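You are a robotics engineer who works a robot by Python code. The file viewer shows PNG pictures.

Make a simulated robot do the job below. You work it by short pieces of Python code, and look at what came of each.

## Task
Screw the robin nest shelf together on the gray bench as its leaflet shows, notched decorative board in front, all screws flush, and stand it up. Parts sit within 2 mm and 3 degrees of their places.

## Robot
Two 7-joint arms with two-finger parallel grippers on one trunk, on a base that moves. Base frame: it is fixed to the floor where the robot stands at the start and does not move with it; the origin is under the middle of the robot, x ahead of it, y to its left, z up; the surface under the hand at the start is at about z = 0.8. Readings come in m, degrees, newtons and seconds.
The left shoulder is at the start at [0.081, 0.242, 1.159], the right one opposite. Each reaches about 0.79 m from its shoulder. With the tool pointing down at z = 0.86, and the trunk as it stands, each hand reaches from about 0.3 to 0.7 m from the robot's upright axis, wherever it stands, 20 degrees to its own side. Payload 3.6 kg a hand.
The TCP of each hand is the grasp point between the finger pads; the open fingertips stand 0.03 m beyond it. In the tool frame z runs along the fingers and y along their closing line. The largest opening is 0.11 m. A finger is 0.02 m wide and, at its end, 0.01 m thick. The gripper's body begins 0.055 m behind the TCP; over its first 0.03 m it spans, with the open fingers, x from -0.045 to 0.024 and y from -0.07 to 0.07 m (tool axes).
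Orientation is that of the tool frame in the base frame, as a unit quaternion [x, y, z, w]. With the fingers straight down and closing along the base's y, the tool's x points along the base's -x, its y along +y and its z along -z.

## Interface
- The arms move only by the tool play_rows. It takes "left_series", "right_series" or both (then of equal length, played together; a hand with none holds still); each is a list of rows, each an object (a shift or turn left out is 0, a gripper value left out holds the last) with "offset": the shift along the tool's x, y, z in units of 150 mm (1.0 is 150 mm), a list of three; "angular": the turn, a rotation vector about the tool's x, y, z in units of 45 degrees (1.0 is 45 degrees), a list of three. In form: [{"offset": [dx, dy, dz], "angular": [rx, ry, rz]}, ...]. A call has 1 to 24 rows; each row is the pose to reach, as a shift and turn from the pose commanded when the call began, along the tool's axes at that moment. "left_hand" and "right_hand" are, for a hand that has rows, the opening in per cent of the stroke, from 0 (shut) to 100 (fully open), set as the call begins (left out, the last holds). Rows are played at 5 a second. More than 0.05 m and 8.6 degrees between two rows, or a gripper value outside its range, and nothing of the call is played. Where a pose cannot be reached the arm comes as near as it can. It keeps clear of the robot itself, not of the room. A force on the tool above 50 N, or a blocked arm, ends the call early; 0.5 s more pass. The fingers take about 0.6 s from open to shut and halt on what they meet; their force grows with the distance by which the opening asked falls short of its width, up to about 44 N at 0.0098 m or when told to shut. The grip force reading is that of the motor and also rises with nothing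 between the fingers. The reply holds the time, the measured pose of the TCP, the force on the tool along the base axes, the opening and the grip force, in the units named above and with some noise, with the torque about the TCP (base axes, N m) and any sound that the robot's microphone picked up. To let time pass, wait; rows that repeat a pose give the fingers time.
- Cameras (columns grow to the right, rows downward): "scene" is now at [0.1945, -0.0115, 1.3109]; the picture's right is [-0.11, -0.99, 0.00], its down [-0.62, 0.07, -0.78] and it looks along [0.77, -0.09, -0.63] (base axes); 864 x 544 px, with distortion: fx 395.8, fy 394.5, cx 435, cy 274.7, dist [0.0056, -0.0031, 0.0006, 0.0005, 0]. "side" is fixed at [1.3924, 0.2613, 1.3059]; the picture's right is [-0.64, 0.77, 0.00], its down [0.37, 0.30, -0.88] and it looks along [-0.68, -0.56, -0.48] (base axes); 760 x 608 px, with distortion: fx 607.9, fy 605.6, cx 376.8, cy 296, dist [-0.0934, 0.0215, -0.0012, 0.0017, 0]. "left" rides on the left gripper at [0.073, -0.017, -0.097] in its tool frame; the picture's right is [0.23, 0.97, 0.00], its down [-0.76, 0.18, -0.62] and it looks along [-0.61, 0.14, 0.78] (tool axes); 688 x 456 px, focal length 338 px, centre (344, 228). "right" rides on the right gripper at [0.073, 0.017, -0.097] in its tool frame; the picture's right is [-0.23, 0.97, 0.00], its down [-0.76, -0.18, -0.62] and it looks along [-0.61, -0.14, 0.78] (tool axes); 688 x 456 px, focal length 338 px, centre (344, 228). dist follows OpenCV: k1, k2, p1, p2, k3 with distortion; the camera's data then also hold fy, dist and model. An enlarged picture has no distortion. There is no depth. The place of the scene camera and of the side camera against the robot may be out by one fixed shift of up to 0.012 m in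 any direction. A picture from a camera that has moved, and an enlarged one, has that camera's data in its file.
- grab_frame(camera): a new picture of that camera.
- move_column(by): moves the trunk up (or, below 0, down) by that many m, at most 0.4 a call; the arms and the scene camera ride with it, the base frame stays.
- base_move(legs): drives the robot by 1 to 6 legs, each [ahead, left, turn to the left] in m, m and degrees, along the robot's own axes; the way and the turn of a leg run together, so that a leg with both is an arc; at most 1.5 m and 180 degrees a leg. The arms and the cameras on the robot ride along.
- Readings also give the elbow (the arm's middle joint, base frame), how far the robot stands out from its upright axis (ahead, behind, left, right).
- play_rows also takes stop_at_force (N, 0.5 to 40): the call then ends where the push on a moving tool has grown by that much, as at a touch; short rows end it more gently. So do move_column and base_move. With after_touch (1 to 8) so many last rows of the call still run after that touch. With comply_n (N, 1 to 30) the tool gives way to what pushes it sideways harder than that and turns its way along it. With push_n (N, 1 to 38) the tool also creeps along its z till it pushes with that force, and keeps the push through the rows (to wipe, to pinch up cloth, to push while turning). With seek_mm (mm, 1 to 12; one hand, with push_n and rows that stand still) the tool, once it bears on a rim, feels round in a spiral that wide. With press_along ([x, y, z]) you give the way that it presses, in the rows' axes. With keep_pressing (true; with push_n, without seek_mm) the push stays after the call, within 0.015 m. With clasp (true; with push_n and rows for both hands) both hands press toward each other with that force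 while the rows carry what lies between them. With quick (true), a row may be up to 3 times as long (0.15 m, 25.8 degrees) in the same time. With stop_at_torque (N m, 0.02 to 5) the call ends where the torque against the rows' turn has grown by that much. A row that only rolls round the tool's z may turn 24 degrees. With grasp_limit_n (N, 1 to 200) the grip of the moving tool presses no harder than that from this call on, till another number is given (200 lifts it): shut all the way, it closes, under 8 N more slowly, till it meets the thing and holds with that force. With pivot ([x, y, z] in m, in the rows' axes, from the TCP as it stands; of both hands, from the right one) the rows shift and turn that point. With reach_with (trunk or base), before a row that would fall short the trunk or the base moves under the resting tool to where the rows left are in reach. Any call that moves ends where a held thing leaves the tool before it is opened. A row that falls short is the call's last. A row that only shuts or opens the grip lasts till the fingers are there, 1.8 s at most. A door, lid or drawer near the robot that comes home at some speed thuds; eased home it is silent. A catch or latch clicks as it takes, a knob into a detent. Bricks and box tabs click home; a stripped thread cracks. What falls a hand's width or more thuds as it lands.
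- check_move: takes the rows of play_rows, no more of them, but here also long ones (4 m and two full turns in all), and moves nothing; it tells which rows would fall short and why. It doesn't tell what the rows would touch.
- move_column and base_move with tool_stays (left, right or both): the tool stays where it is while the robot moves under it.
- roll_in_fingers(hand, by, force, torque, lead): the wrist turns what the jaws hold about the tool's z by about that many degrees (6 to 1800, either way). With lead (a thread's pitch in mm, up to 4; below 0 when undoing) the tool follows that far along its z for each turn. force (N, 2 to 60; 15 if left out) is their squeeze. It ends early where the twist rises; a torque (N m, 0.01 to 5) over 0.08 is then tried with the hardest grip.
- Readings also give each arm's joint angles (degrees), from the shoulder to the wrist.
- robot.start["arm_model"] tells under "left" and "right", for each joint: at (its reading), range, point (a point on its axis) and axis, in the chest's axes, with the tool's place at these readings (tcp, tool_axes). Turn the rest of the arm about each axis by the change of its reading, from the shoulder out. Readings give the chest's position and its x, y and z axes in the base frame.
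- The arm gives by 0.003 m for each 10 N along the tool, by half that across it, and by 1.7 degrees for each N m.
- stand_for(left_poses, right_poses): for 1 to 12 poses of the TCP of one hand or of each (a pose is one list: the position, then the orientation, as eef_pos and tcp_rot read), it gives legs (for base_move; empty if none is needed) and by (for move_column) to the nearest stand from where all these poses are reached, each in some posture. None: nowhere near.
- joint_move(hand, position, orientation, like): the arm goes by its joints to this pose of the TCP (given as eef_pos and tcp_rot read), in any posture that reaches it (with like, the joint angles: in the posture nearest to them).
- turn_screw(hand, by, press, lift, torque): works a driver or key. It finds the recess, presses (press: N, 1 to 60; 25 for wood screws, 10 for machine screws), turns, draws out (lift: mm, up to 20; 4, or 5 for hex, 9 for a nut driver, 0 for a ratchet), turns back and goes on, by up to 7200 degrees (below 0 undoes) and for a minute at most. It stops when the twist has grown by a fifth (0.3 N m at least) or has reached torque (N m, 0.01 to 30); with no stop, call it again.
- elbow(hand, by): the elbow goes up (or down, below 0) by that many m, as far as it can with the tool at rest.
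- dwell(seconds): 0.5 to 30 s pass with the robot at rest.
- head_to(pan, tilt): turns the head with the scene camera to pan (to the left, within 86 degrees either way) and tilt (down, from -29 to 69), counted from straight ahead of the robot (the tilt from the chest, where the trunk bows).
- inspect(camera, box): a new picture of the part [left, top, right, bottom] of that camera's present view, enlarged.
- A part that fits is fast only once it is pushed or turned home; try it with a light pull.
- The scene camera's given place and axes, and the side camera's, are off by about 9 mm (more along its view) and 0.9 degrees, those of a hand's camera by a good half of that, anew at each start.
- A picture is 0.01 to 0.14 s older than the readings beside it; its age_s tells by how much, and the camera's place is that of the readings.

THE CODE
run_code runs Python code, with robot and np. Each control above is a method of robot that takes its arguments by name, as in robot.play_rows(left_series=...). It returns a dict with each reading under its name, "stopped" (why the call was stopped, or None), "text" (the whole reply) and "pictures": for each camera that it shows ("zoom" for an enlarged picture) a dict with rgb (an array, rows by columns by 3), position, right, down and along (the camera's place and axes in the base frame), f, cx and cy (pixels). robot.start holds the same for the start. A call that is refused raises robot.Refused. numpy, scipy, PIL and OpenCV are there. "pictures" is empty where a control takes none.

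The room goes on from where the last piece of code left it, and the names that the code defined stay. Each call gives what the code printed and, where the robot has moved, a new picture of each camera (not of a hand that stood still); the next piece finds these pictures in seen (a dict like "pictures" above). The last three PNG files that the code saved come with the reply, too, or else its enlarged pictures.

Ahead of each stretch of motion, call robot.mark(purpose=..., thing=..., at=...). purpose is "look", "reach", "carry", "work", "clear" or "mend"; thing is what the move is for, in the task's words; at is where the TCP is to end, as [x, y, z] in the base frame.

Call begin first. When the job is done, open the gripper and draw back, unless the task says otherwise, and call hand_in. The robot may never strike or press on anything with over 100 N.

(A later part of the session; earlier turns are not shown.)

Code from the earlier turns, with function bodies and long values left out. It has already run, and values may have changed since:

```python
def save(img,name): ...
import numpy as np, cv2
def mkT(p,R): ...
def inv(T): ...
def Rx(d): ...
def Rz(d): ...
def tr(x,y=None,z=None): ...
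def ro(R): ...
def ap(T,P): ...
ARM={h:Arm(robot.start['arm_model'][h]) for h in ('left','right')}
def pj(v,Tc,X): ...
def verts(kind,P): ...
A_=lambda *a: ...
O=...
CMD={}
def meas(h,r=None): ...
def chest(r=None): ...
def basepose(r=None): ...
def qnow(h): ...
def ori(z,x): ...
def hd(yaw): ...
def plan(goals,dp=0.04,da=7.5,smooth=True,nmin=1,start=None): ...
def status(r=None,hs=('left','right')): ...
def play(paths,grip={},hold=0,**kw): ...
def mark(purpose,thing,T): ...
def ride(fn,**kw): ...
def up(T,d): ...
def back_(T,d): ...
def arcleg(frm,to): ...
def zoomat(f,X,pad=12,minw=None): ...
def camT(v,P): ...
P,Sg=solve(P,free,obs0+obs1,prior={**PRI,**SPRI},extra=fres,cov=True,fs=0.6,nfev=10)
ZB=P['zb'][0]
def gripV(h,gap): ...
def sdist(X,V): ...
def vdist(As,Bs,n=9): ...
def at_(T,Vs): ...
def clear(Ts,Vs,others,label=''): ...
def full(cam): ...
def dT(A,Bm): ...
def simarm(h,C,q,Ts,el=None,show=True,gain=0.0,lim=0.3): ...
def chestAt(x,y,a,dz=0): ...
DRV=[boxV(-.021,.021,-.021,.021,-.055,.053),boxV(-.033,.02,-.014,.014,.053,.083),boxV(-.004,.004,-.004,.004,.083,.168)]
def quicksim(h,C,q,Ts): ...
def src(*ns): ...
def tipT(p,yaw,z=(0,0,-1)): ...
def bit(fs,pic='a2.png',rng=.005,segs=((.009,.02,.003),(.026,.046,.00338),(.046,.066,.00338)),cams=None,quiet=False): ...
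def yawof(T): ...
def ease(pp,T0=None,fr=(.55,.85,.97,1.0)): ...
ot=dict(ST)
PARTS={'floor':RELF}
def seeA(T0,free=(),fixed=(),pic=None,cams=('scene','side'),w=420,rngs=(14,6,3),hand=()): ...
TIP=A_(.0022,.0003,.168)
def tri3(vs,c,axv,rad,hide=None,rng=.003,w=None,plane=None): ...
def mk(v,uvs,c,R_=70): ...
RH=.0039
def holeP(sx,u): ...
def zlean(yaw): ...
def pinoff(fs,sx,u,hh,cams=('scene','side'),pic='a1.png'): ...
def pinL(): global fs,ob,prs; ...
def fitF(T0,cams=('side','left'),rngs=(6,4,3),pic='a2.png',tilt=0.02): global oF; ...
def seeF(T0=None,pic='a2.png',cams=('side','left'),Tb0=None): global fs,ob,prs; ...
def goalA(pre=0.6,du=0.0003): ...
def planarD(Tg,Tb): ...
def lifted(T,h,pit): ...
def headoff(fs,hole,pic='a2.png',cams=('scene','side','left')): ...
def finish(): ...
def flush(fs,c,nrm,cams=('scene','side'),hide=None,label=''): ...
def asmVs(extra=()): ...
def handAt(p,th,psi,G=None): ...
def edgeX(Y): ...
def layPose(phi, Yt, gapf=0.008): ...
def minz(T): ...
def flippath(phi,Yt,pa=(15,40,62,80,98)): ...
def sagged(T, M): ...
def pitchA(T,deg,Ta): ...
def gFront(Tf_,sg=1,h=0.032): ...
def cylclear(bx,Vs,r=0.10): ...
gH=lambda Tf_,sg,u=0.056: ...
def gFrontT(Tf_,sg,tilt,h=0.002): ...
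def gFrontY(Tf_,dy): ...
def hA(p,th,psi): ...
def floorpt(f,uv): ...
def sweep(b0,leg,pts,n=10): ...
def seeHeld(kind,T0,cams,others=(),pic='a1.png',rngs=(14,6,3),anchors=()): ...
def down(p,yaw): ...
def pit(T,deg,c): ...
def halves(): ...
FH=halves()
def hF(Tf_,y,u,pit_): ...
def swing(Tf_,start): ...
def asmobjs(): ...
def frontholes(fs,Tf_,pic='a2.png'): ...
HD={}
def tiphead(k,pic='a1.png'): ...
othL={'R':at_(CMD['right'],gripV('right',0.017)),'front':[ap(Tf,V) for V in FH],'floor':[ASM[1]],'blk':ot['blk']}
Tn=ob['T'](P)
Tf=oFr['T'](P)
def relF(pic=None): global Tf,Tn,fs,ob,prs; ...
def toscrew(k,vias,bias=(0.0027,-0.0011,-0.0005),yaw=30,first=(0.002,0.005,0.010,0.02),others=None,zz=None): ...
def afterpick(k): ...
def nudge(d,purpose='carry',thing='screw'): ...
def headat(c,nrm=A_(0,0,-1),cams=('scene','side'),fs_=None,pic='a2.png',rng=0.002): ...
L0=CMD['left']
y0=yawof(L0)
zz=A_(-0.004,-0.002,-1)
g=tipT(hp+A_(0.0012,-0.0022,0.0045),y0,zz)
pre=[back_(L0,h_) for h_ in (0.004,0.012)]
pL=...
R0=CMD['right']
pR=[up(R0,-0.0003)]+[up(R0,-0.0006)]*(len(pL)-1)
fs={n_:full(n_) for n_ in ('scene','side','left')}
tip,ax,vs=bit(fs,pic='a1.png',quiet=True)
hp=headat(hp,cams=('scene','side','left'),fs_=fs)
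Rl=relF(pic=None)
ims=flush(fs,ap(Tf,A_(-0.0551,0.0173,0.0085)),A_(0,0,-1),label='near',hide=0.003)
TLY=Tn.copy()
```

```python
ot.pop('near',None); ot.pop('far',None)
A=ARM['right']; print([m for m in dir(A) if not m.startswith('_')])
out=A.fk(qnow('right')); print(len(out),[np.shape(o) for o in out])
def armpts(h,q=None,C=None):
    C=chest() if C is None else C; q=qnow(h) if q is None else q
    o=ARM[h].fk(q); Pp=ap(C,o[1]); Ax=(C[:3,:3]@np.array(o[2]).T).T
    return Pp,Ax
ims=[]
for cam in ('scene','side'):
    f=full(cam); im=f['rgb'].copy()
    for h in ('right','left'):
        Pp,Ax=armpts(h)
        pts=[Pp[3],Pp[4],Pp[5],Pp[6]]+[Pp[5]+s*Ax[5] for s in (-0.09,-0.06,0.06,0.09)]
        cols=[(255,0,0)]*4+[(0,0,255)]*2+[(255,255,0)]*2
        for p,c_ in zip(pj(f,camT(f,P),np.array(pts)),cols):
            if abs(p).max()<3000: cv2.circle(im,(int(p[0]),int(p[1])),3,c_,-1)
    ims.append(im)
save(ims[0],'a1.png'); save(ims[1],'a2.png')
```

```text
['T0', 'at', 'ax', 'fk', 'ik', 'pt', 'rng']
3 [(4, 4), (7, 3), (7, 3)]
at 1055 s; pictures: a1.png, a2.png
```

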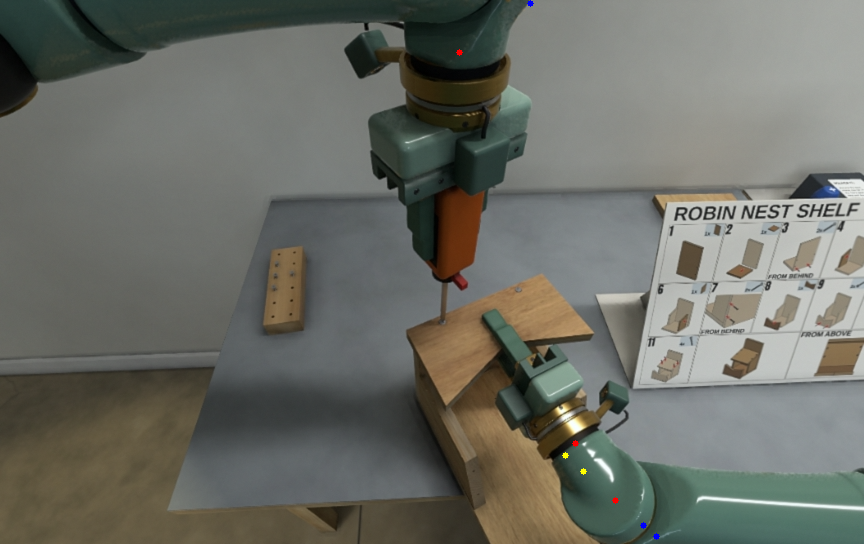

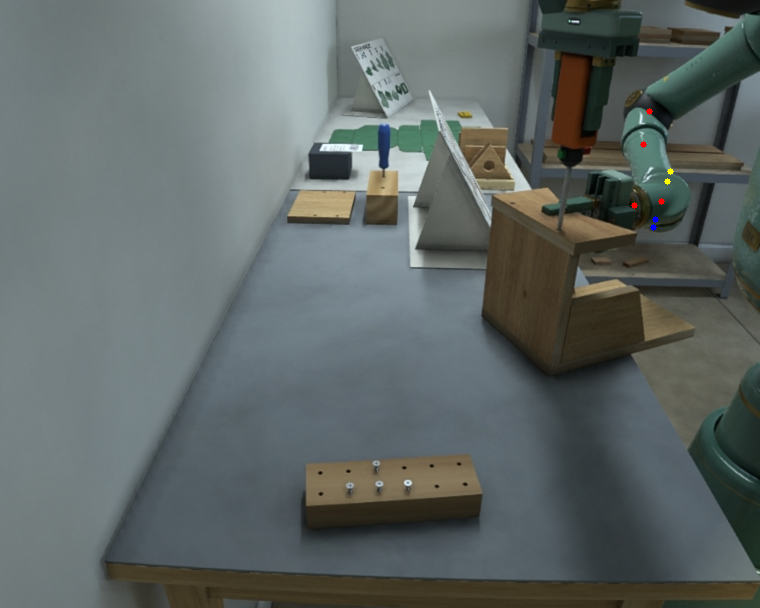

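```python
def armX(h,q,C):
    Pp,Ax=armpts(h,q,C); B_=Pp[5]-0.065*Ax[5]
    s=np.linspace(0,1,9)[:,None]
    return np.r_[Pp[1]+(0.4+0.6*s)*(Pp[3]-Pp[1]),Pp[3]+s[::2]*(Pp[4]-Pp[3]),Pp[4]+s*(B_-Pp[4]),B_+s[::4]*(Pp[5]-B_)]
def aclr(h,q,C,Vs): 
    X=armX(h,q,C); return min(sdist(X,V).min() for V in Vs)-0.05
ASV=[verts('back',P)]+[ap(R_,verts(k_.rstrip('NF'),P)) for k_,R_ in PARTS.items() if k_!='front']+[ap(PARTS['front'],V) for V in FH]
SLP=np.degrees(np.arctan2(P['h1'][0]-P['h2'][0],P['S'][0])); print(SLP)
RELR=tr(-0.0004,0.0004,0.0181+P['h1'][0])@ro(Rx(-SLP))
RV=verts('roof',P)
def TS(phi,c):
    R=Rz(phi-90); return mkT(A_(c[0],c[1],ZB)-0.0875*R[:,1],R)
def roofgrip(cam=1,s=0.126,depth=0.055,skew=0):
    # tool z=+x of roof; cam=+1: camera to the front
    z=A_(np.cos(np.radians(skew)),-np.sin(np.radians(skew)),0)
    return mkT(A_(-0.0927+depth,s,0.0086)-0.03*z,ori(z,cam*A_(0,1,0)))
RH_=[(sx,s) for sx in (-1,1) for s in (0.0276,0.0776)]
def rhole(Tr,k): return ap(Tr,A_(k[0]*0.0837,k[1],0.0172))
def drvT(p,n,yaw):  # tip at p, axis -n
    R=ori(-n,hd(yaw)); return mkT(np.array(p)-R@TIP,R)
qL0=A_(80,43,-81,69,114,-104,-83); 
def evalL(C,Tr,yaw):
    res=[]
    g0=tipT(HD[(3,1)]+A_(0,0,0.02),30)
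    q0,e=ARM['left'].ik(inv(C)@g0,qL0,it=40,margin=4)
    for k in RH_:
        n=Tr[:3,2]
        w_=[tipT(HD[(3,1)]+A_(-0.03,-0.03,0.2),30),drvT(rhole(Tr,k)+0.09*n,n,yaw),drvT(rhole(Tr,k),n,yaw)]
        pp=plan({'left':w_},dp=0.04,start={'left':g0})['left']
        Q,em,mg=quicksim('left',C,q0,pp)
        Pp,Ax=armpts('left',Q[-1],C)
        res.append((round(em*1000),round(mg),round(np.linalg.norm(Pp[5]-Pp[1]),2)))
    return round(e*1000),res,Q[-1].round()
C=chest()
for phi in (115,135,150,165,180):
  for c in ((0.46,0.56),(0.52,0.56)):
    Ts_=TS(phi,c); Tr=Ts_@RELR
    print('phi',phi,c,'L',evalL(C,Tr,30))
    for cam in (1,-1):
        Hr=Tr@roofgrip(cam)
        w_=[up(Hr,0.15),Hr]
        pp=plan({'right':w_},dp=0.04,start={'right':CMD['right']})['right']
        Q,em,mg=quicksim('right',C,qnow('right'),pp)
        print('    R cam',cam,round(em*1000),round(mg),Q[-1].round(),'trunk',round(cylclear(basepose(),at_(Hr,gripV('right',0.02)))*1000),'leaf',round(aclr('right',Q[-1],C,ot['leaflet'])*1000),'bench',round(aclr('right',Q[-1],C,ot['bench'])*1000),'blk',round(vdist(at_(Ts_,ASV),ot['blk'])*1000))
```

```text
21.791075158457282
phi 115 (0.46, 0.56) L (0, [(0, 8, np.float64(0.29)), (21, 2, np.float64(0.25)), (0, 24, np.float64(0.39)), (0, 24, np.float64(0.36))], array([ 85.,  54., -77., 117., 112., -91., -53.]))
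    R cam 1 0 4 [ -6.   7. -53. 100. -93. -22. 168.] trunk -3 leaf 312 bench 89 blk 82
    R cam -1 0 17 [  41.   15. -108.  100.  -41.  -82.   17.] trunk -3 leaf 242 bench 88 blk 82
phi 115 (0.52, 0.56) L (0, [(0, 19, np.float64(0.34)), (0, 10, np.float64(0.3)), (0, 25, np.float64(0.45)), (0, 24, np.float64(0.42))], array([ 84.,  49., -74., 102., 114., -92., -62.]))
    R cam 1 0 5 [-13. -18. -24.  92. -87.  15. 124.] trunk 57 leaf 298 bench 65 blk 52
    R cam -1 0 22 [  46.   13. -106.   92.  -40.  -74.   19.] trunk 57 leaf 218 bench 54 blk 52
phi 135 (0.46, 0.56) L (0, [(0, 12, np.float64(0.31)), (6, 2, np.float64(0.26)), (0, 22, np.float64(0.35)), (0, 13, np.float64(0.31))], array([ 87.,  58., -80., 129., 105., -93., -41.]))
    R cam 1 0 10 [  3.  19. -51. 103. -18.   4.  94.] trunk 76 leaf 251 bench 96 blk 116
    R cam -1 0 14 [  50.   25. -112.  103.  -61.  -56.   25.] trunk 76 leaf 197 bench 58 blk 116
phi 135 (0.52, 0.56) L (0, [(0, 22, np.float64(0.35)), (0, 11, np.float64(0.31)), (0, 25, np.float64(0.41)), (0, 25, np.float64(0.37))], array([ 86.,  54., -77., 115., 106., -92., -51.]))
    R cam 1 0 17 [ 13.  16. -54.  94.  -6.   5.  89.] trunk 124 leaf 213 bench 77 blk 69
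    R cam -1 0 22 [  53.   23. -108.   94.  -65.  -49.   32.] trunk 124 leaf 156 bench 56 blk 69
phi 150 (0.46, 0.56) L (0, [(0, 17, np.float64(0.33)), (0, 7, np.float64(0.29)), (0, 15, np.float64(0.33)), (0, 5, np.float64(0.28))], array([ 90.,  58., -83., 136., 103., -99., -30.]))
    R cam 1 0 10 [ 28.  31. -74.  98.  16.  16.  75.] trunk 112 leaf 188 bench 88 blk 125
    R cam -1 0 16 [  56.   30. -112.   98.  -90.  -41.   49.] trunk 148 leaf 127 bench 71 blk 125
phi 150 (0.52, 0.56) L (0, [(0, 24, np.float64(0.37)), (0, 15, np.float64(0.33)), (0, 24, np.float64(0.38)), (0, 17, np.float64(0.34))], array([ 88.,  54., -81., 123., 103., -97., -41.]))
    R cam 1 0 16 [ 40.  27. -83.  87.  25.  23.  73.] trunk 169 leaf 150 bench 84 blk 95
    R cam -1 0 22 [  59.   26. -110.   87.  -99.  -39.   64.] trunk 200 leaf 88 bench 84 blk 95
phi 165 (0.46, 0.56) L (0, [(0, 24, np.float64(0.36)), (0, 15, np.float64(0.32)), (0, 10, np.float64(0.3)), (13, 2, np.float64(0.26))], array([  95.,   53.,  -89.,  141.,  104., -106.,  -17.]))
    R cam 1 0 10 [  64.   28. -118.   89.   37.   45.   63.] trunk 158 leaf 127 bench 89 blk 118
    R cam -1 0 19 [  66.   27. -121.   89. -115.  -47.   85.] trunk 208 leaf 75 bench 89 blk 118
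phi 165 (0.52, 0.56) L (0, [(0, 25, np.float64(0.4)), (0, 23, np.float64(0.36)), (0, 22, np.float64(0.36)), (0, 11, np.float64(0.31))], array([  92.,   52.,  -85.,  129.,  103., -104.,  -30.]))
    R cam 1 0 16 [  71.   20. -125.   75.   39.   55.   67.] trunk 215 leaf 91 bench 89 blk 102
    R cam -1 0 23 [  68.   21. -121.   75. -118.  -53.   99.] trunk 261 leaf 45 bench 89 blk 102
phi 180 (0.46, 0.56) L (0, [(0, 24, np.float64(0.39)), (0, 24, np.float64(0.36)), (0, 8, np.float64(0.29)), (22, 2, np.float64(0.25))], array([ 102.,   45.,  -95.,  142.,  109., -113.,   -4.]))
    R cam 1 0 2 [  80.   13. -145.   73.   34.   75.   64.] trunk 207 leaf 74 bench 89 blk 96
    R cam -1 0 20 [  72.   20. -127.   73. -126.  -65.  112.] trunk 249 leaf 40 bench 89 blk 96
phi 180 (0.52, 0.56) L (0, [(0, 25, np.float64(0.43)), (0, 24, np.float64(0.4)), (0, 19, np.float64(0.34)), (0, 9, np.float64(0.3))], array([  97.,   47.,  -91.,  132.,  106., -111.,  -18.]))
    R cam 1 2 2 [  77.    6. -145.   54.   30.   84.   73.] trunk 262 leaf 44 bench 84 blk 96
    R cam -1 0 22 [  70.   13. -125.   54. -126.  -76.  127.] trunk 307 leaf 19 bench 89 blk 96
at 1055 s; pictures: none, as the robot has not moved
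```

```python
PHI=135; CS=(0.52,0.555)
TSt=TS(PHI,CS)
GA=inv(TLY)@meas('right')
pv=A_(0,-0.0172,0)
p0=ap(TLY,pv); p1=ap(TSt,pv); az0=np.degrees(np.arctan2(TLY[1,0],TLY[0,0]))+90
print(p0,p1,az0)
def asmAt(p,th,az): return mkT(p,Rz(az-90)@Rx(90-th))@tr(-pv)
print(dT(asmAt(p0,0,az0),TLY))
from scipy.interpolate import PchipInterpolator as PI_
def standpath(ths,azs,ps,n=26,lift=0.002):
    f=np.linspace(0,1,len(ths)); F=np.arange(1,n+1)/n; F=0.5*F+0.5*(0.5-0.5*np.cos(np.pi*F))
    th=PI_(f,ths)(F); az=PI_(f,azs)(F); pp=PI_(f,ps)(F)
    return [asmAt(A_(*(p0+(p1-p0)*c)[:2],ZB+lift),a,az0+(PHI-az0)*b) for a,b,c in zip(th,az,pp)]
for name,ths,azs,ps in [('lin',[0,22,45,68,90],[0,.25,.5,.75,1],[0,.25,.5,.75,1]),('yawfirst',[0,18,38,62,90],[0,.3,.62,.88,1],[0,.2,.5,.8,1]),('pitchfirst',[0,30,60,82,90],[0,.12,.35,.68,1],[0,.3,.6,.85,1])]:
    As=standpath(ths,azs,ps)
    pp=[T@GA for T in As]
    print(name,end=' '); q,out=simarm('right',C,qnow('right'),pp)
    print('  arm-asm',[round(aclr('right',o[0],C,at_(T,ASV[:1]))*1000) for o,T in zip(out,As)])
    print('  arm-leaf',min(round(aclr('right',o[0],C,ot['leaflet'])*1000) for o in out),'dq',np.abs(np.diff([o[0] for o in out],axis=0)).max().round())
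    clear(As,ASV,{k_:ot[k_] for k_ in ('leaflet','blk')})
```

```text
[0.4746 0.4631 0.7978] [0.594  0.481  0.7983] 24.779977061404225
dp [-0.01 -0.02  0.  ] mm, dr [ 0.08 -0.04  0.  ] deg
lin R err 0.062 end [69, -21, -109, 44, -124, 81, -3] min [49, -21, -129, 32, -124, -63, -3] max [95, 39, -100, 119, -19, 81, 32] elbow [0.31 0.38 1.16] wrist [0.46 0.6  1.04]
  arm-asm [87, 86, 86, 85, 84, 83, 82, 81, 81, 81, 80, 80, 80, 79, 79, 79, 79, 57, 38, 28, 25, 27, 33, 41, 49, 57]
  arm-leaf 114 dq 10.0
clear  26 {'leaflet': '18@10', 'blk': '44@20'}
yawfirst R err 0.034 end [71, -21, -113, 44, -119, 78, -2] min [49, -21, -117, 44, -119, -63, -14] max [83, 41, -97, 119, -40, 78, 33] elbow [0.32 0.38 1.16] wrist [0.46 0.6  1.04]
  arm-asm [88, 87, 87, 87, 87, 87, 87, 86, 85, 83, 81, 79, 79, 79, 79, 80, 80, 80, 80, 80, 79, 79, 74, 65, 58, 52]
  arm-leaf 73 dq 13.0
clear  26 {'leaflet': '-9@9', 'blk': '66@20'}
pitchfirst R err 1.063 end [62, -21, -94, 44, -144, 89, -9] min [-32, -21, -145, 4, -162, -65, -170] max [106, 38, -74, 119, 45, 162, 35] elbow [0.3  0.39 1.13] wrist [0.46 0.61 1.04]
  arm-asm [86, 85, 83, 82, 80, 80, 79, 79, 79, 80, 107, 108, 64, 6, -8, -32, -42, -55, -52, -50, 236, 494, 315, 15, 46, 69]
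  arm-leaf 138 dq 101.0
clear  26 {'leaflet': '87@11', 'blk': '38@21'}
at 1055 s; pictures: none, as the robot has not moved
```

```python
def trystand(S,dz,phi,cs,ths=(0,22,45,68,90),azs=(0,.25,.5,.75,1),ps=(0,.25,.5,.75,1),verbose=False):
    global p1,PHI
    PHI=phi; p1=ap(TS(phi,cs),pv)
    b0=basepose(); q=qnow('right'); H0=meas('right'); em0=0
    for f in np.linspace(0,1,7)[1:]:
        b=b0+(np.array(S)-b0)*f
        Cc=chestAt(*b,0.12+(dz-0.12)*f)
        q,e=ARM['right'].ik(inv(Cc)@H0,q,it=10,margin=2); em0=max(em0,e)
    Pp,_=armpts('right',q,Cc)
    As=standpath(ths,azs,ps); pp=[T@GA for T in As]
    Q,em,mg=quicksim('right',Cc,q,pp)
    ca=min(aclr('right',q_,Cc,at_(T,ASV[:1])) for q_,T in zip(Q,As))
    cl=min(aclr('right',q_,Cc,ot['leaflet']) for q_ in Q)
    lf=min(vdist(at_(T,ASV[:1]),ot['leaflet']) for T in As[::2]); bl=min(vdist(at_(T,ASV),ot['blk']) for T in As[12::2])
    print(S,dz,phi,cs,'e0 %d'%(em0*1e3),'w0 %.2f'%np.linalg.norm(Pp[5]-Pp[1]),'trunk %d'%(cylclear(S,at_(TLY,ASV[:1])+at_(H0,gripV('right',0.02)))*1e3),'| e %d mg %d'%(em*1e3,mg),Q[-1].round().astype(int).tolist(),'arm-back %d arm-leaf %d asm-leaf %d asm-blk %d dq %d'%(ca*1e3,cl*1e3,lf*1e3,bl*1e3,np.abs(np.diff(Q,axis=0)).max()))
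    return Q,As
b0=basepose()
for S,dz in [(tuple(b0.round(3)),0.12),(tuple(b0.round(3)),0.04),((0.042,0.533,10),0.12),((0.042,0.533,20),0.12),((0.042,0.56,15),0.08)]:
    for phi,cs in [(135,(0.52,0.555)),(135,(0.47,0.55)),(150,(0.49,0.54)),(120,(0.47,0.55))]:
        trystand(S,dz,phi,cs)
```

```text
(np.float64(0.042), np.float64(0.533), np.float64(-9.1)) 0.12 135 (0.52, 0.555) e0 0 w0 0.35 trunk 71 | e 46 mg 2 [90, -21, -139, 39, -41, 58, -1] arm-back 40 arm-leaf 114 asm-leaf 17 asm-blk 44 dq 8
(np.float64(0.042), np.float64(0.533), np.float64(-9.1)) 0.12 135 (0.47, 0.55) e0 0 w0 0.35 trunk 71 | e 42 mg 2 [97, -21, -142, 57, -40, 47, 8] arm-back 42 arm-leaf 125 asm-leaf 28 asm-blk 64 dq 8
(np.float64(0.042), np.float64(0.533), np.float64(-9.1)) 0.12 150 (0.49, 0.54) e0 0 w0 0.35 trunk 71 | e 31 mg 2 [93, -21, -135, 59, -64, 56, -2] arm-back 50 arm-leaf 105 asm-leaf 21 asm-blk 64 dq 9
(np.float64(0.042), np.float64(0.533), np.float64(-9.1)) 0.12 120 (0.47, 0.55) e0 0 w0 0.35 trunk 71 | e 44 mg 2 [98, -21, -144, 57, -37, 42, 19] arm-back 45 arm-leaf 140 asm-leaf 43 asm-blk 66 dq 10
(np.float64(0.042), np.float64(0.533), np.float64(-9.1)) 0.04 135 (0.52, 0.555) e0 0 w0 0.28 trunk 71 | e 38 mg 2 [115, -21, -143, 60, -21, 51, 0] arm-back 49 arm-leaf 133 asm-leaf 17 asm-blk 44 dq 10
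(np.float64(0.042), np.float64(0.533), np.float64(-9.1)) 0.04 135 (0.47, 0.55) e0 0 w0 0.28 trunk 71 | e 36 mg 2 [122, -21, -144, 73, -12, 41, 1] arm-back 53 arm-leaf 144 asm-leaf 28 asm-blk 64 dq 9
(np.float64(0.042), np.float64(0.533), np.float64(-9.1)) 0.04 150 (0.49, 0.54) e0 0 w0 0.28 trunk 71 | e 36 mg 2 [118, -21, -140, 70, -28, 50, -6] arm-back 49 arm-leaf 123 asm-leaf 21 asm-blk 64 dq 9
(np.float64(0.042), np.float64(0.533), np.float64(-9.1)) 0.04 120 (0.47, 0.55) e0 0 w0 0.28 trunk 71 | e 31 mg 2 [127, -20, -145, 81, 16, 29, -3] arm-back 78 arm-leaf 160 asm-leaf 43 asm-blk 66 dq 9
(0.042, 0.533, 10) 0.12 135 (0.52, 0.555) e0 0 w0 0.31 trunk 71 | e 30 mg 2 [108, 3, -145, 80, -7, 24, 2] arm-back 78 arm-leaf 124 asm-leaf 17 asm-blk 44 dq 8
(0.042, 0.533, 10) 0.12 135 (0.47, 0.55) e0 0 w0 0.31 trunk 71 | e 45 mg 2 [111, 3, -145, 90, 2, 16, -1] arm-back 78 arm-leaf 136 asm-leaf 28 asm-blk 64 dq 8
(0.042, 0.533, 10) 0.12 150 (0.49, 0.54) e0 0 w0 0.31 trunk 71 | e 23 mg 2 [100, -10, -145, 92, -92, 38, 35] arm-back 78 arm-leaf 115 asm-leaf 21 asm-blk 64 dq 9
(0.042, 0.533, 10) 0.12 120 (0.47, 0.55) e0 0 w0 0.31 trunk 71 | e 33 mg 2 [111, 10, -145, 96, 27, 4, -13] arm-back 78 arm-leaf 149 asm-leaf 43 asm-blk 66 dq 9
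(0.042, 0.533, 20) 0.12 135 (0.52, 0.555) e0 0 w0 0.29 trunk 71 | e 31 mg 2 [111, 28, -145, 101, 26, 5, -22] arm-back 78 arm-leaf 127 asm-leaf 17 asm-blk 44 dq 12
(0.042, 0.533, 20) 0.12 135 (0.47, 0.55) e0 0 w0 0.29 trunk 71 | e 61 mg 2 [114, 22, -145, 104, 33, 4, -27] arm-back 78 arm-leaf 137 asm-leaf 28 asm-blk 64 dq 12
(0.042, 0.533, 20) 0.12 150 (0.49, 0.54) e0 0 w0 0.29 trunk 71 | e 52 mg 2 [112, 21, -145, 99, 5, 13, -11] arm-back 78 arm-leaf 121 asm-leaf 21 asm-blk 64 dq 12
(0.042, 0.533, 20) 0.12 120 (0.47, 0.55) e0 0 w0 0.29 trunk 71 | e 76 mg 2 [114, 18, -145, 104, 59, -1, -44] arm-back 78 arm-leaf 147 asm-leaf 43 asm-blk 66 dq 12
(0.042, 0.56, 15) 0.08 135 (0.52, 0.555) e0 0 w0 0.26 trunk 89 | e 75 mg 2 [123, 24, -145, 105, 33, 11, -29] arm-back 78 arm-leaf 139 asm-leaf 17 asm-blk 44 dq 14
(0.042, 0.56, 15) 0.08 135 (0.47, 0.55) e0 0 w0 0.26 trunk 89 | e 58 mg 2 [123, 27, -145, 111, 46, 5, -41] arm-back 78 arm-leaf 148 asm-leaf 28 asm-blk 64 dq 15
(0.042, 0.56, 15) 0.08 150 (0.49, 0.54) e0 0 w0 0.26 trunk 89 | e 34 mg 2 [120, 32, -145, 109, 25, 10, -28] arm-back 78 arm-leaf 135 asm-leaf 21 asm-blk 64 dq 15
(0.042, 0.56, 15) 0.08 120 (0.47, 0.55) e0 0 w0 0.26 trunk 89 | e 43 mg 2 [122, 24, -145, 111, 83, -3, -69] arm-back 78 arm-leaf 157 asm-leaf 43 asm-blk 66 dq 14
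at 1055 s; pictures: none, as the robot has not moved
```

```python
def keypath(keys,n=30,lift=0.002):
    K=np.array(keys,float); 
    d=np.r_[0,np.cumsum(np.maximum(np.hypot(np.diff(K[:,0]),np.diff(K[:,1]))/7,np.hypot(np.diff(K[:,2]),np.diff(K[:,3]))/0.025))]
    F=np.arange(1,n+1)/n; F=(0.6*F+0.4*(0.5-0.5*np.cos(np.pi*F)))*d[-1]
    V=PI_(d,K)(F)
    return [asmAt(A_(x,y,ZB+lift),th,az) for th,az,x,y in V]
def piv(az,c): return (np.array(c)-0.1047*hd(az)[:2]).tolist()
def trykeys(S,dz,keys,n=32,show=False):
    b0=basepose(); q=qnow('right'); H0=meas('right')
    for f in np.linspace(0,1,7)[1:]:
        b=b0+(np.array(S)-b0)*f
        Cc=chestAt(*b,0.12+(dz-0.12)*f)
        q,e=ARM['right'].ik(inv(Cc)@H0,q,it=10,margin=2)
    As=keypath(keys,n); pp=[T@GA for T in As]
    Q,em,mg=quicksim('right',Cc,q,pp)
    ca=[round(1e3*aclr('right',q_,Cc,at_(T,ASV[:1]))) for q_,T in zip(Q,As)]
    cl=min(aclr('right',q_,Cc,ot['leaflet']) for q_ in Q)
    lf=min(vdist(at_(T,ASV[:1]),ot['leaflet']) for T in As[::2]); bl=min(vdist(at_(T,ASV),ot['blk']) for T in As[12::2])
    print(np.round(S,3).tolist(),dz,'| e %d mg %d'%(em*1e3,mg),Q[-1].round().astype(int).tolist(),'arm-back %d@%d arm-leaf %d asm-leaf %d asm-blk %d dq %d'%(min(ca),np.argmin(ca),cl*1e3,lf*1e3,bl*1e3,np.abs(np.diff(Q,axis=0)).max()))
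    if show:
        for q_,c_ in zip(Q,ca): print('   ',q_.round().astype(int).tolist(),c_)
    return Q,As
keys1=[(0,az0,*p0[:2]),(30,az0,0.44,0.445),(60,az0,0.40,0.425),(86,az0+8,0.375,0.41),(90,60,*piv(60,(0.47,0.48))),(90,100,*piv(100,(0.49,0.525))),(90,135,*piv(135,(0.50,0.55)))]
for S,dz in [(b0,0.12),(b0,0.2),((0.042,0.533,10),0.12),((0.042,0.533,20),0.12),((0.042,0.533,20),0.2),((0.042,0.533,30),0.2)]:
    trykeys(S,dz,keys1)
Q,As=trykeys(b0,0.12,keys1,show=True)
```

```text
[0.042, 0.533, -9.1] 0.12 | e 30 mg 2 [67, -21, -100, 33, 99, -83, -90] arm-back -27@20 arm-leaf 189 asm-leaf 124 asm-blk 80 dq 13
[0.042, 0.533, -9.1] 0.2 | e 60 mg 3 [60, -15, -110, 21, 107, -67, -68] arm-back 3@14 arm-leaf 215 asm-leaf 124 asm-blk 80 dq 27
[0.042, 0.533, 10.0] 0.12 | e 0 mg 8 [64, 7, -95, 81, 89, -93, -109] arm-back -44@23 arm-leaf 133 asm-leaf 124 asm-blk 80 dq 10
[0.042, 0.533, 20.0] 0.12 | e 0 mg 2 [61, 19, -91, 92, 87, -95, -101] arm-back -51@23 arm-leaf 114 asm-leaf 124 asm-blk 80 dq 10
[0.042, 0.533, 20.0] 0.2 | e 0 mg 19 [57, 12, -102, 71, 83, -75, -115] arm-back 1@21 arm-leaf 168 asm-leaf 124 asm-blk 80 dq 12
[0.042, 0.533, 30.0] 0.2 | e 0 mg 14 [54, 25, -98, 83, 79, -76, -106] arm-back -3@22 arm-leaf 153 asm-leaf 124 asm-blk 80 dq 12
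[0.042, 0.533, -9.1] 0.12 | e 30 mg 2 [67, -21, -100, 33, 99, -83, -90] arm-back -27@20 arm-leaf 189 asm-leaf 124 asm-blk 80 dq 13
    [49, 38, -99, 122, -35, -67, 27] 85
    [51, 38, -98, 123, -26, -66, 23] 83
    [54, 36, -97, 123, -16, -67, 18] 81
    [57, 35, -96, 123, -6, -68, 14] 80
    [60, 33, -96, 122, 5, -69, 10] 79
    [64, 31, -95, 119, 15, -69, 7] 79
    [67, 28, -96, 116, 25, -70, 4] 79
    [71, 26, -96, 112, 36, -70, 1] 79
    [74, 22, -97, 107, 45, -69, -3] 77
    [76, 19, -98, 100, 55, -69, -8] 73
    [77, 15, -99, 93, 65, -69, -13] 64
    [78, 10, -101, 83, 76, -69, -22] 50
    [77, 3, -101, 70, 87, -71, -32] 27
    [74, -4, -101, 56, 96, -76, -42] 4
    [72, -9, -101, 47, 99, -79, -49] -9
    [71, -12, -100, 42, 100, -80, -56] -15
    [70, -17, -100, 36, 101, -81, -65] -18
    [69, -20, -100, 32, 101, -82, -73] -20
    [68, -21, -100, 33, 100, -82, -79] -21
    [68, -21, -100, 33, 100, -83, -84] -24
    [67, -21, -100, 33, 99, -83, -90] -27
at 1055 s; pictures: none, as the robot has not moved
```

```python
def K_(th,az,c): 
    # c = ground point under the middle of the (standing) footprint, or pivot when lying
    return (th,az,*piv(az,c))
for phi,cs in [(-190,(0.52,0.575)),(-180,(0.52,0.575)),(-200,(0.52,0.575))]:
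  keys2=[(0,az0,*p0[:2]),(28,az0-6,0.455,0.468),(56,az0-22,0.425,0.485),(80,az0-50,0.41,0.52),K_(90,-65,(0.49,0.505)),K_(90,-120,(0.505,0.53)),K_(90,phi,cs)]
  for S,dz in [(b0,0.12),((0.042,0.533,10),0.12)]:
    trykeys(S,dz,keys2,n=42)
keys2[-1]=K_(90,-190,(0.52,0.575))
Q,As=trykeys(b0,0.12,keys2,n=42,show=True)
q,out=simarm('right',C,qnow('right'),[T@GA for T in As])
```

```text
[0.042, 0.533, -9.1] 0.12 | e 51 mg 2 [23, -21, -38, 69, 36, -124, 170] arm-back 65@13 arm-leaf 149 asm-leaf 127 asm-blk 62 dq 11
[0.042, 0.533, 10.0] 0.12 | e 44 mg 2 [13, -21, -16, 88, 25, -130, 170] arm-back 80@7 arm-leaf 102 asm-leaf 127 asm-blk 62 dq 13
[0.042, 0.533, -9.1] 0.12 | e 17 mg 2 [26, -21, -43, 70, 44, -124, 170] arm-back 65@14 arm-leaf 149 asm-leaf 127 asm-blk 61 dq 10
[0.042, 0.533, 10.0] 0.12 | e 26 mg 2 [13, -19, -21, 91, 35, -134, 170] arm-back 80@9 arm-leaf 102 asm-leaf 127 asm-blk 61 dq 12
[0.042, 0.533, -9.1] 0.12 | e 58 mg 2 [22, -21, -37, 70, 35, -124, 170] arm-back 65@13 arm-leaf 149 asm-leaf 127 asm-blk 63 dq 13
[0.042, 0.533, 10.0] 0.12 | e 55 mg 2 [12, -21, -16, 89, 23, -129, 170] arm-back 80@7 arm-leaf 102 asm-leaf 127 asm-blk 63 dq 14
[0.042, 0.533, -9.1] 0.12 | e 51 mg 2 [23, -21, -38, 69, 36, -124, 170] arm-back 65@13 arm-leaf 149 asm-leaf 127 asm-blk 62 dq 11
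    [49, 38, -98, 121, -33, -67, 27] 85
    [51, 36, -97, 122, -24, -68, 22] 82
    [53, 34, -95, 122, -13, -70, 17] 81
    [55, 31, -94, 120, -3, -72, 13] 80
    [57, 28, -92, 118, 7, -75, 11] 80
    [59, 25, -90, 116, 17, -78, 9] 79
    [61, 22, -89, 112, 25, -81, 7] 79
    [62, 18, -87, 107, 34, -84, 6] 78
    [63, 15, -86, 101, 41, -87, 6] 75
    [64, 12, -84, 95, 48, -89, 5] 73
    [64, 9, -83, 88, 54, -91, 5] 71
    [65, 6, -81, 81, 59, -92, 4] 69
    [65, 3, -80, 73, 64, -93, 4] 67
    [65, 1, -78, 65, 68, -93, 3] 65
    [65, -1, -77, 58, 72, -94, 4] 65
    [64, -2, -75, 53, 74, -94, 5] 69
    [64, -2, -74, 50, 76, -95, 9] 75
    [63, -2, -73, 48, 78, -96, 14] 80
    [62, -1, -72, 48, 79, -97, 20] 82
    [60, 0, -71, 49, 80, -97, 28] 85
    [59, 2, -70, 53, 81, -99, 37] 90
    [57, 5, -70, 60, 81, -100, 48] 97
    [56, 8, -70, 65, 82, -102, 59] 105
    [54, 10, -70, 69, 82, -103, 68] 114
    [53, 11, -70, 72, 82, -105, 78] 123
    [53, 11, -70, 74, 82, -106, 87] 132
    [52, 11, -70, 76, 81, -107, 97] 135
    [51, 11, -71, 78, 81, -108, 107] 135
    [50, 10, -71, 80, 81, -109, 117] 135
    [49, 9, -72, 82, 80, -110, 126] 135
    [48, 8, -72, 83, 80, -112, 136] 135
    [47, 7, -73, 84, 80, -113, 144] 135
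    [47, 5, -73, 83, 79, -113, 152] 135
    [46, 3, -73, 83, 78, -114, 160] 135
    [46, 1, -73, 82, 78, -115, 167] 135
    [44, -1, -72, 80, 76, -116, 170] 135
    [40, -5, -66, 78, 71, -120, 170] 135
    [32, -11, -56, 76, 61, -125, 170] 135
    [26, -18, -46, 73, 49, -126, 170] 135
    [24, -21, -41, 71, 41, -125, 170] 133
    [23, -21, -38, 69, 36, -124, 170] 128
R err 0.080 end [24, -21, -35, 65, 32, -121, 170] min [24, -21, -98, 44, -34, -125, 2] max [65, 37, -35, 120, 82, -66, 170] elbow [0.18 0.39 1.02] wrist [0.43 0.54 1.01]
at 1055 s; pictures: none, as the robot has not moved
```

```python
def keysB(phi,cs,thm=46):
    pe=np.array(piv(phi,cs)); 
    pm=np.array([0.46,0.475])
    return [(0,az0,*p0[:2]),(24,az0+2,0.465,0.467),(thm-5,az0+16,*pm),(thm,az0+48,*(0.6*pm+0.4*pe+[0,0.018])),(thm+10,phi-12,*(0.2*pm+0.8*pe+[0,0.015])),(76,phi-2,*pe),(90,phi,*pe)]
for phi,cs in [(115,(0.51,0.555)),(130,(0.51,0.555))]:
  for S,dz in [((0.042,0.533,10),0.12),((0.042,0.533,20),0.12),((0.042,0.533,28),0.12),((0.03,0.57,20),0.12)]:
    print(phi,end=' '); trykeys(S,dz,keysB(phi,cs),n=30)
Q,As=trykeys((0.042,0.533,20),0.12,keysB(115,(0.51,0.555)),n=30,show=True)
```

```text
115 [0.042, 0.533, 10.0] 0.12 | e 0 mg 10 [86, -7, -129, 67, 115, -61, -105] arm-back 47@29 arm-leaf 159 asm-leaf 75 asm-blk 58 dq 18
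115 [0.042, 0.533, 20.0] 0.12 | e 0 mg 4 [86, 7, -125, 80, 104, -62, -92] arm-back 37@29 arm-leaf 143 asm-leaf 75 asm-blk 58 dq 14
115 [0.042, 0.533, 28.0] 0.12 | e 8 mg 2 [82, 21, -118, 89, 96, -68, -83] arm-back 17@29 arm-leaf 136 asm-leaf 75 asm-blk 58 dq 12
115 [0.03, 0.57, 20.0] 0.12 | e 0 mg 4 [91, 11, -131, 85, 104, -56, -95] arm-back 54@29 arm-leaf 169 asm-leaf 75 asm-blk 58 dq 17
130 [0.042, 0.533, 10.0] 0.12 | e 0 mg 10 [86, -4, -127, 75, 108, -62, -112] arm-back 51@29 arm-leaf 159 asm-leaf 74 asm-blk 66 dq 22
130 [0.042, 0.533, 20.0] 0.12 | e 0 mg 4 [87, 10, -126, 87, 100, -62, -101] arm-back 41@29 arm-leaf 142 asm-leaf 74 asm-blk 66 dq 17
130 [0.042, 0.533, 28.0] 0.12 | e 8 mg 2 [83, 22, -120, 95, 92, -68, -93] arm-back 21@29 arm-leaf 134 asm-leaf 74 asm-blk 66 dq 15
130 [0.03, 0.57, 20.0] 0.12 | e 0 mg 4 [89, 14, -129, 92, 98, -58, -103] arm-back 52@29 arm-leaf 167 asm-leaf 74 asm-blk 66 dq 19
[0.042, 0.533, 20.0] 0.12 | e 0 mg 4 [86, 7, -125, 80, 104, -62, -92] arm-back 37@29 arm-leaf 143 asm-leaf 75 asm-blk 58 dq 14
    [27, 61, -91, 135, -39, -95, 43] 94
    [29, 62, -90, 137, -32, -93, 40] 91
    [32, 62, -88, 138, -25, -91, 36] 89
    [35, 61, -87, 139, -17, -89, 32] 87
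    [38, 61, -85, 139, -9, -87, 28] 85
    [41, 60, -83, 138, 0, -85, 24] 83
    [45, 59, -82, 136, 8, -82, 20] 82
    [50, 58, -82, 134, 17, -78, 13] 80
    [54, 57, -83, 130, 25, -73, 6] 79
    [58, 55, -84, 127, 31, -69, -1] 79
    [60, 54, -86, 125, 35, -64, -7] 77
    [63, 53, -87, 123, 38, -59, -15] 75
    [66, 53, -89, 120, 42, -53, -24] 75
    [69, 52, -92, 117, 47, -46, -34] 77
    [73, 50, -96, 114, 54, -41, -45] 82
    [78, 49, -100, 111, 63, -36, -57] 87
    [82, 47, -105, 108, 74, -33, -70] 95
    [86, 44, -109, 106, 86, -31, -85] 102
    [87, 43, -110, 103, 97, -33, -97] 105
    [87, 41, -110, 101, 104, -36, -106] 102
    [87, 39, -110, 99, 108, -40, -110] 98
    [87, 37, -110, 98, 110, -43, -111] 92
    [88, 33, -112, 96, 109, -46, -110] 84
    [88, 30, -114, 94, 108, -49, -108] 76
    [89, 26, -117, 92, 107, -52, -104] 69
    [89, 22, -119, 90, 105, -54, -101] 62
    [89, 18, -121, 88, 104, -56, -98] 55
    [88, 14, -122, 86, 104, -58, -96] 49
    [87, 10, -124, 83, 104, -60, -94] 43
    [86, 7, -125, 80, 104, -62, -92] 37
at 1055 s; pictures: none, as the robot has not moved
```

```python
S1=(0.035,0.55,14.0)
Q,As=trykeys(S1,0.12,keysB(125,(0.52,0.555)),n=36)
L0=CMD['left']; y0=yawof(L0)
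park=tipT(A_(0.45,0.91,1.03),40)
pre=[back_(L0,h_) for h_ in (0.004,0.014)]
pL=pre+ease(plan({'left':[up(L0,0.045),tipT(A_(0.455,0.62,1.07),y0+3),park]},dp=0.04,start={'left':pre[-1]})['left'])
simarm('left',chest(),qnow('left'),pL)
clear(pL[2:],gripV('left',0.042)+DRV,{'R':othL['R'],'front':othL['front']})
mark('clear','screw',park)
play({'left':pL}); status()
Rl=relF()
fs={n_:full(n_) for n_ in ('scene','side')}
ims=[]
for sx in (1,-1): ims+=flush(fs,ap(Tf,A_(sx*0.055-0.0001,0.0173,0.0085)),A_(0,0,-1),label=str(sx))
save(np.hstack(ims),'a3.png')
```

```text
[0.035, 0.55, 14.0] 0.12 | e 0 mg 8 [88, 2, -129, 77, 108, -59, -109] arm-back 55@35 arm-leaf 164 asm-leaf 75 asm-blk 57 dq 19
L err 0.000 end [126, 86, -103, 115, 149, -134, -51] min [103, 20, -103, 100, 140, -134, -51] max [126, 86, -85, 119, 154, -118, -15] elbow [0.22 1.06 1.31] wrist [0.45 0.91 1.39]
clear  15 {'R': '58@0', 'front': '51@0'}
 L p=[0.4478 0.9105 1.1986] z=[ 0.  0. -1.] x=[0.77  0.638 0.   ] F=[-0.5  0.6 -2.6] M=[0.02 0.02 0.01] gap=0.0417 gf=43.9 q=[107, 86, -84, 115, 151, -136, -49] err=[-0.3  1.7  0.6] mm 0.34 deg
 R p=[0.424  0.4405 1.0002] z=[0.907 0.42  0.002] x=[ 0.42  -0.907 -0.   ] F=[ 0.4  0.1 -3.1] M=[-0.01  0.06  0.02] gap=0.0172 gf=43.6 q=[46, 38, -100, 118, -43, -67, 34] err=[-0.1 -0.  -0.6] mm 0.38 deg
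sc:741/0.33 sc:612/0.35 sc:781/0.33 sc:566/0.36 sc:507/0.49 sc:738/0.33 si:778/0.22 si:792/0.15 si:993/0.16 si:606/0.57 si:630/0.44 si:774/0.21
  shot198_scene [-2.2 -0.6  0.8 -1.3  4.6 -1.9] +- [0.1 0.1 0.1 0.2 0.2 0.1]
  back_147 [ 0.26 -0.27  0.   -0.17 -0.04  3.57] +- [0.03 0.07 0.03 0.08 0.08 0.1 ]
  front_133 [ 0.48  0.9  -3.82  0.3   0.94 -2.99] +- [0.03 0.07 0.03 0.17 0.28 0.17]
asm dp [ 0.05  0.19 -0.  ] mm, dr [-0.01 -0.    0.2 ] deg 
 front rel [ -0.62 174.74   0.14] dp [-0.42  0.24 -0.16] mm, dr [-0.   -0.37 -0.05] deg
1 ['sc 1.9', 'si 1.6'] [-0.01  0.19 -0.14 -0.13] off [-0.05  0.03  0.28] proud 0.28
-1 ['sc 2.1', 'si 1.6'] [ 0.04 -0.12  0.11  0.07] off [ 0.11 -0.41 -0.23] proud -0.23
at 1059 s; pictures: scene, left, side, a3.png
```

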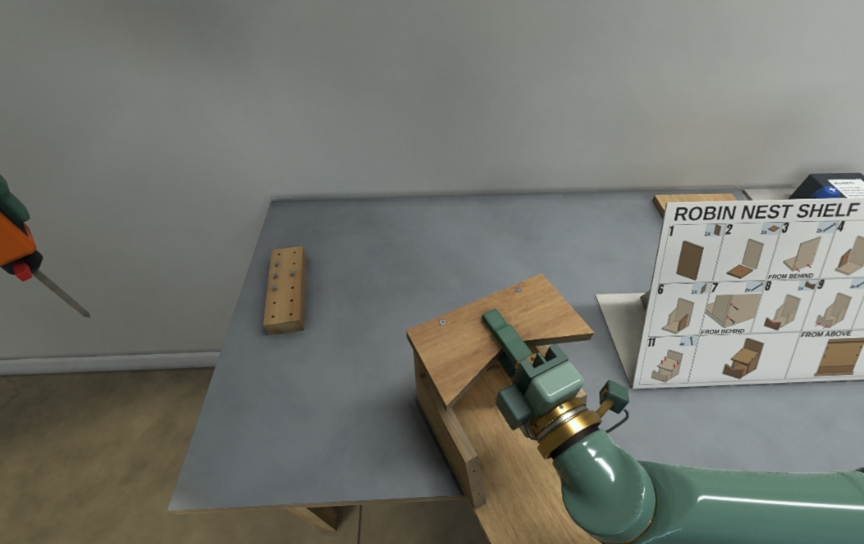

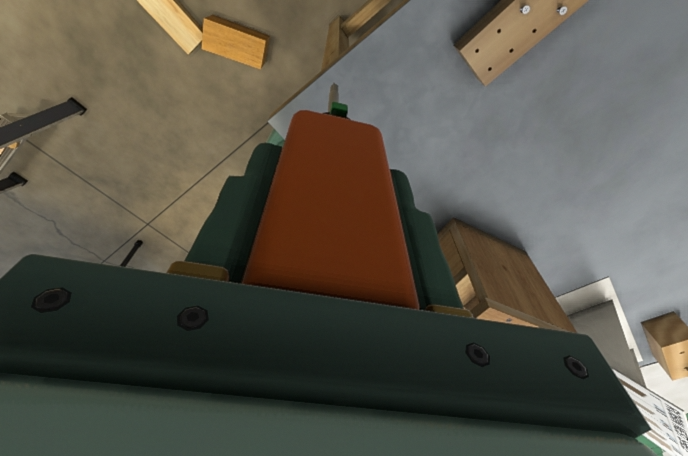

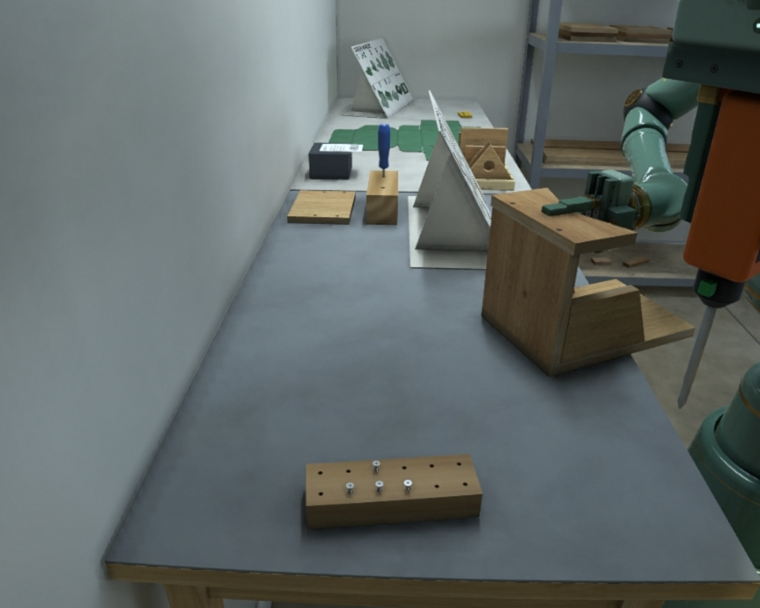

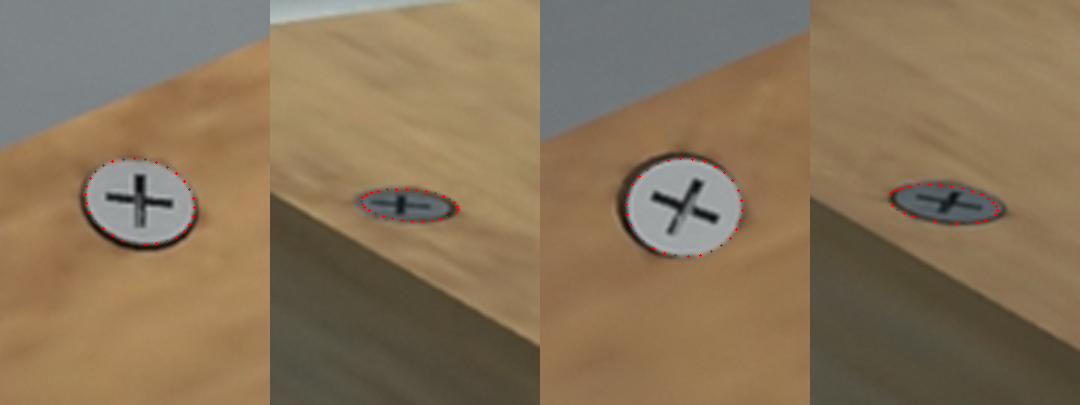

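```python
TLY=Tn.copy()
GA=inv(TLY)@meas('right')
mark('carry','nest shelf',CMD['right'])
leg=arcleg(basepose(),S1); print(leg)
r=ride(robot.base_move,legs=[leg],tool_stays='right')
print(r['stopped'],basepose()); status()
ob,fs,prs=seeA(meas('right')@inv(GA),pic='a1.png')
Tn=ob['T'](P); print(dT(Tn,TLY)); print(dT(inv(Tn)@meas('right'),GA))
```

```text
[-0.0061564924219343, 0.017162805418915555, 23.1]
None [ 0.0325  0.5504 15.    ]
 L p=[0.2529 1.0598 1.1986] z=[-0.003 -0.001 -1.   ] x=[ 0.446  0.895 -0.002] F=[-1.3 -0.9 -2.9] M=[-0.   -0.02 -0.05] gap=0.0417 gf=43.5 q=[107, 86, -84, 115, 151, -136, -49] err=[-0.9  1.4  0.6] mm 0.34 deg
 R p=[0.425  0.4464 1.0016] z=[ 0.903  0.431 -0.003] x=[ 0.431 -0.903  0.002] F=[-1.2 -2.7 -2.4] M=[ 0.08 -0.05  0.09] gap=0.0172 gf=44.2 q=[30, 60, -93, 130, -46, -88, 46] err=[-0.1 -0.  -0.6] mm 0.38 deg
sc:555/0.64 sc:507/0.57 sc:475/0.38 sc:458/0.61 sc:517/0.40 si:690/0.15 si:787/0.17 si:463/0.42 si:614/0.30 si:490/0.21
  shot199_scene [-1.4 -0.6  1.1 -2.   2.9 -1.2] +- [0.1 0.1 0.1 0.2 0.2 0.2]
  back_148 [ 0.02 -0.06 -1.74  4.03 -2.98 -1.32] +- [0.03 0.08 0.04 0.09 0.09 0.12]
dp [0.15 5.55 0.03] mm, dr [0.01 0.02 0.58] deg
dp [-0.64  1.36 -0.86] mm, dr [-0.25  0.08  0.13] deg
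at 1063 s; pictures: scene, right, left, side, a1.png
```

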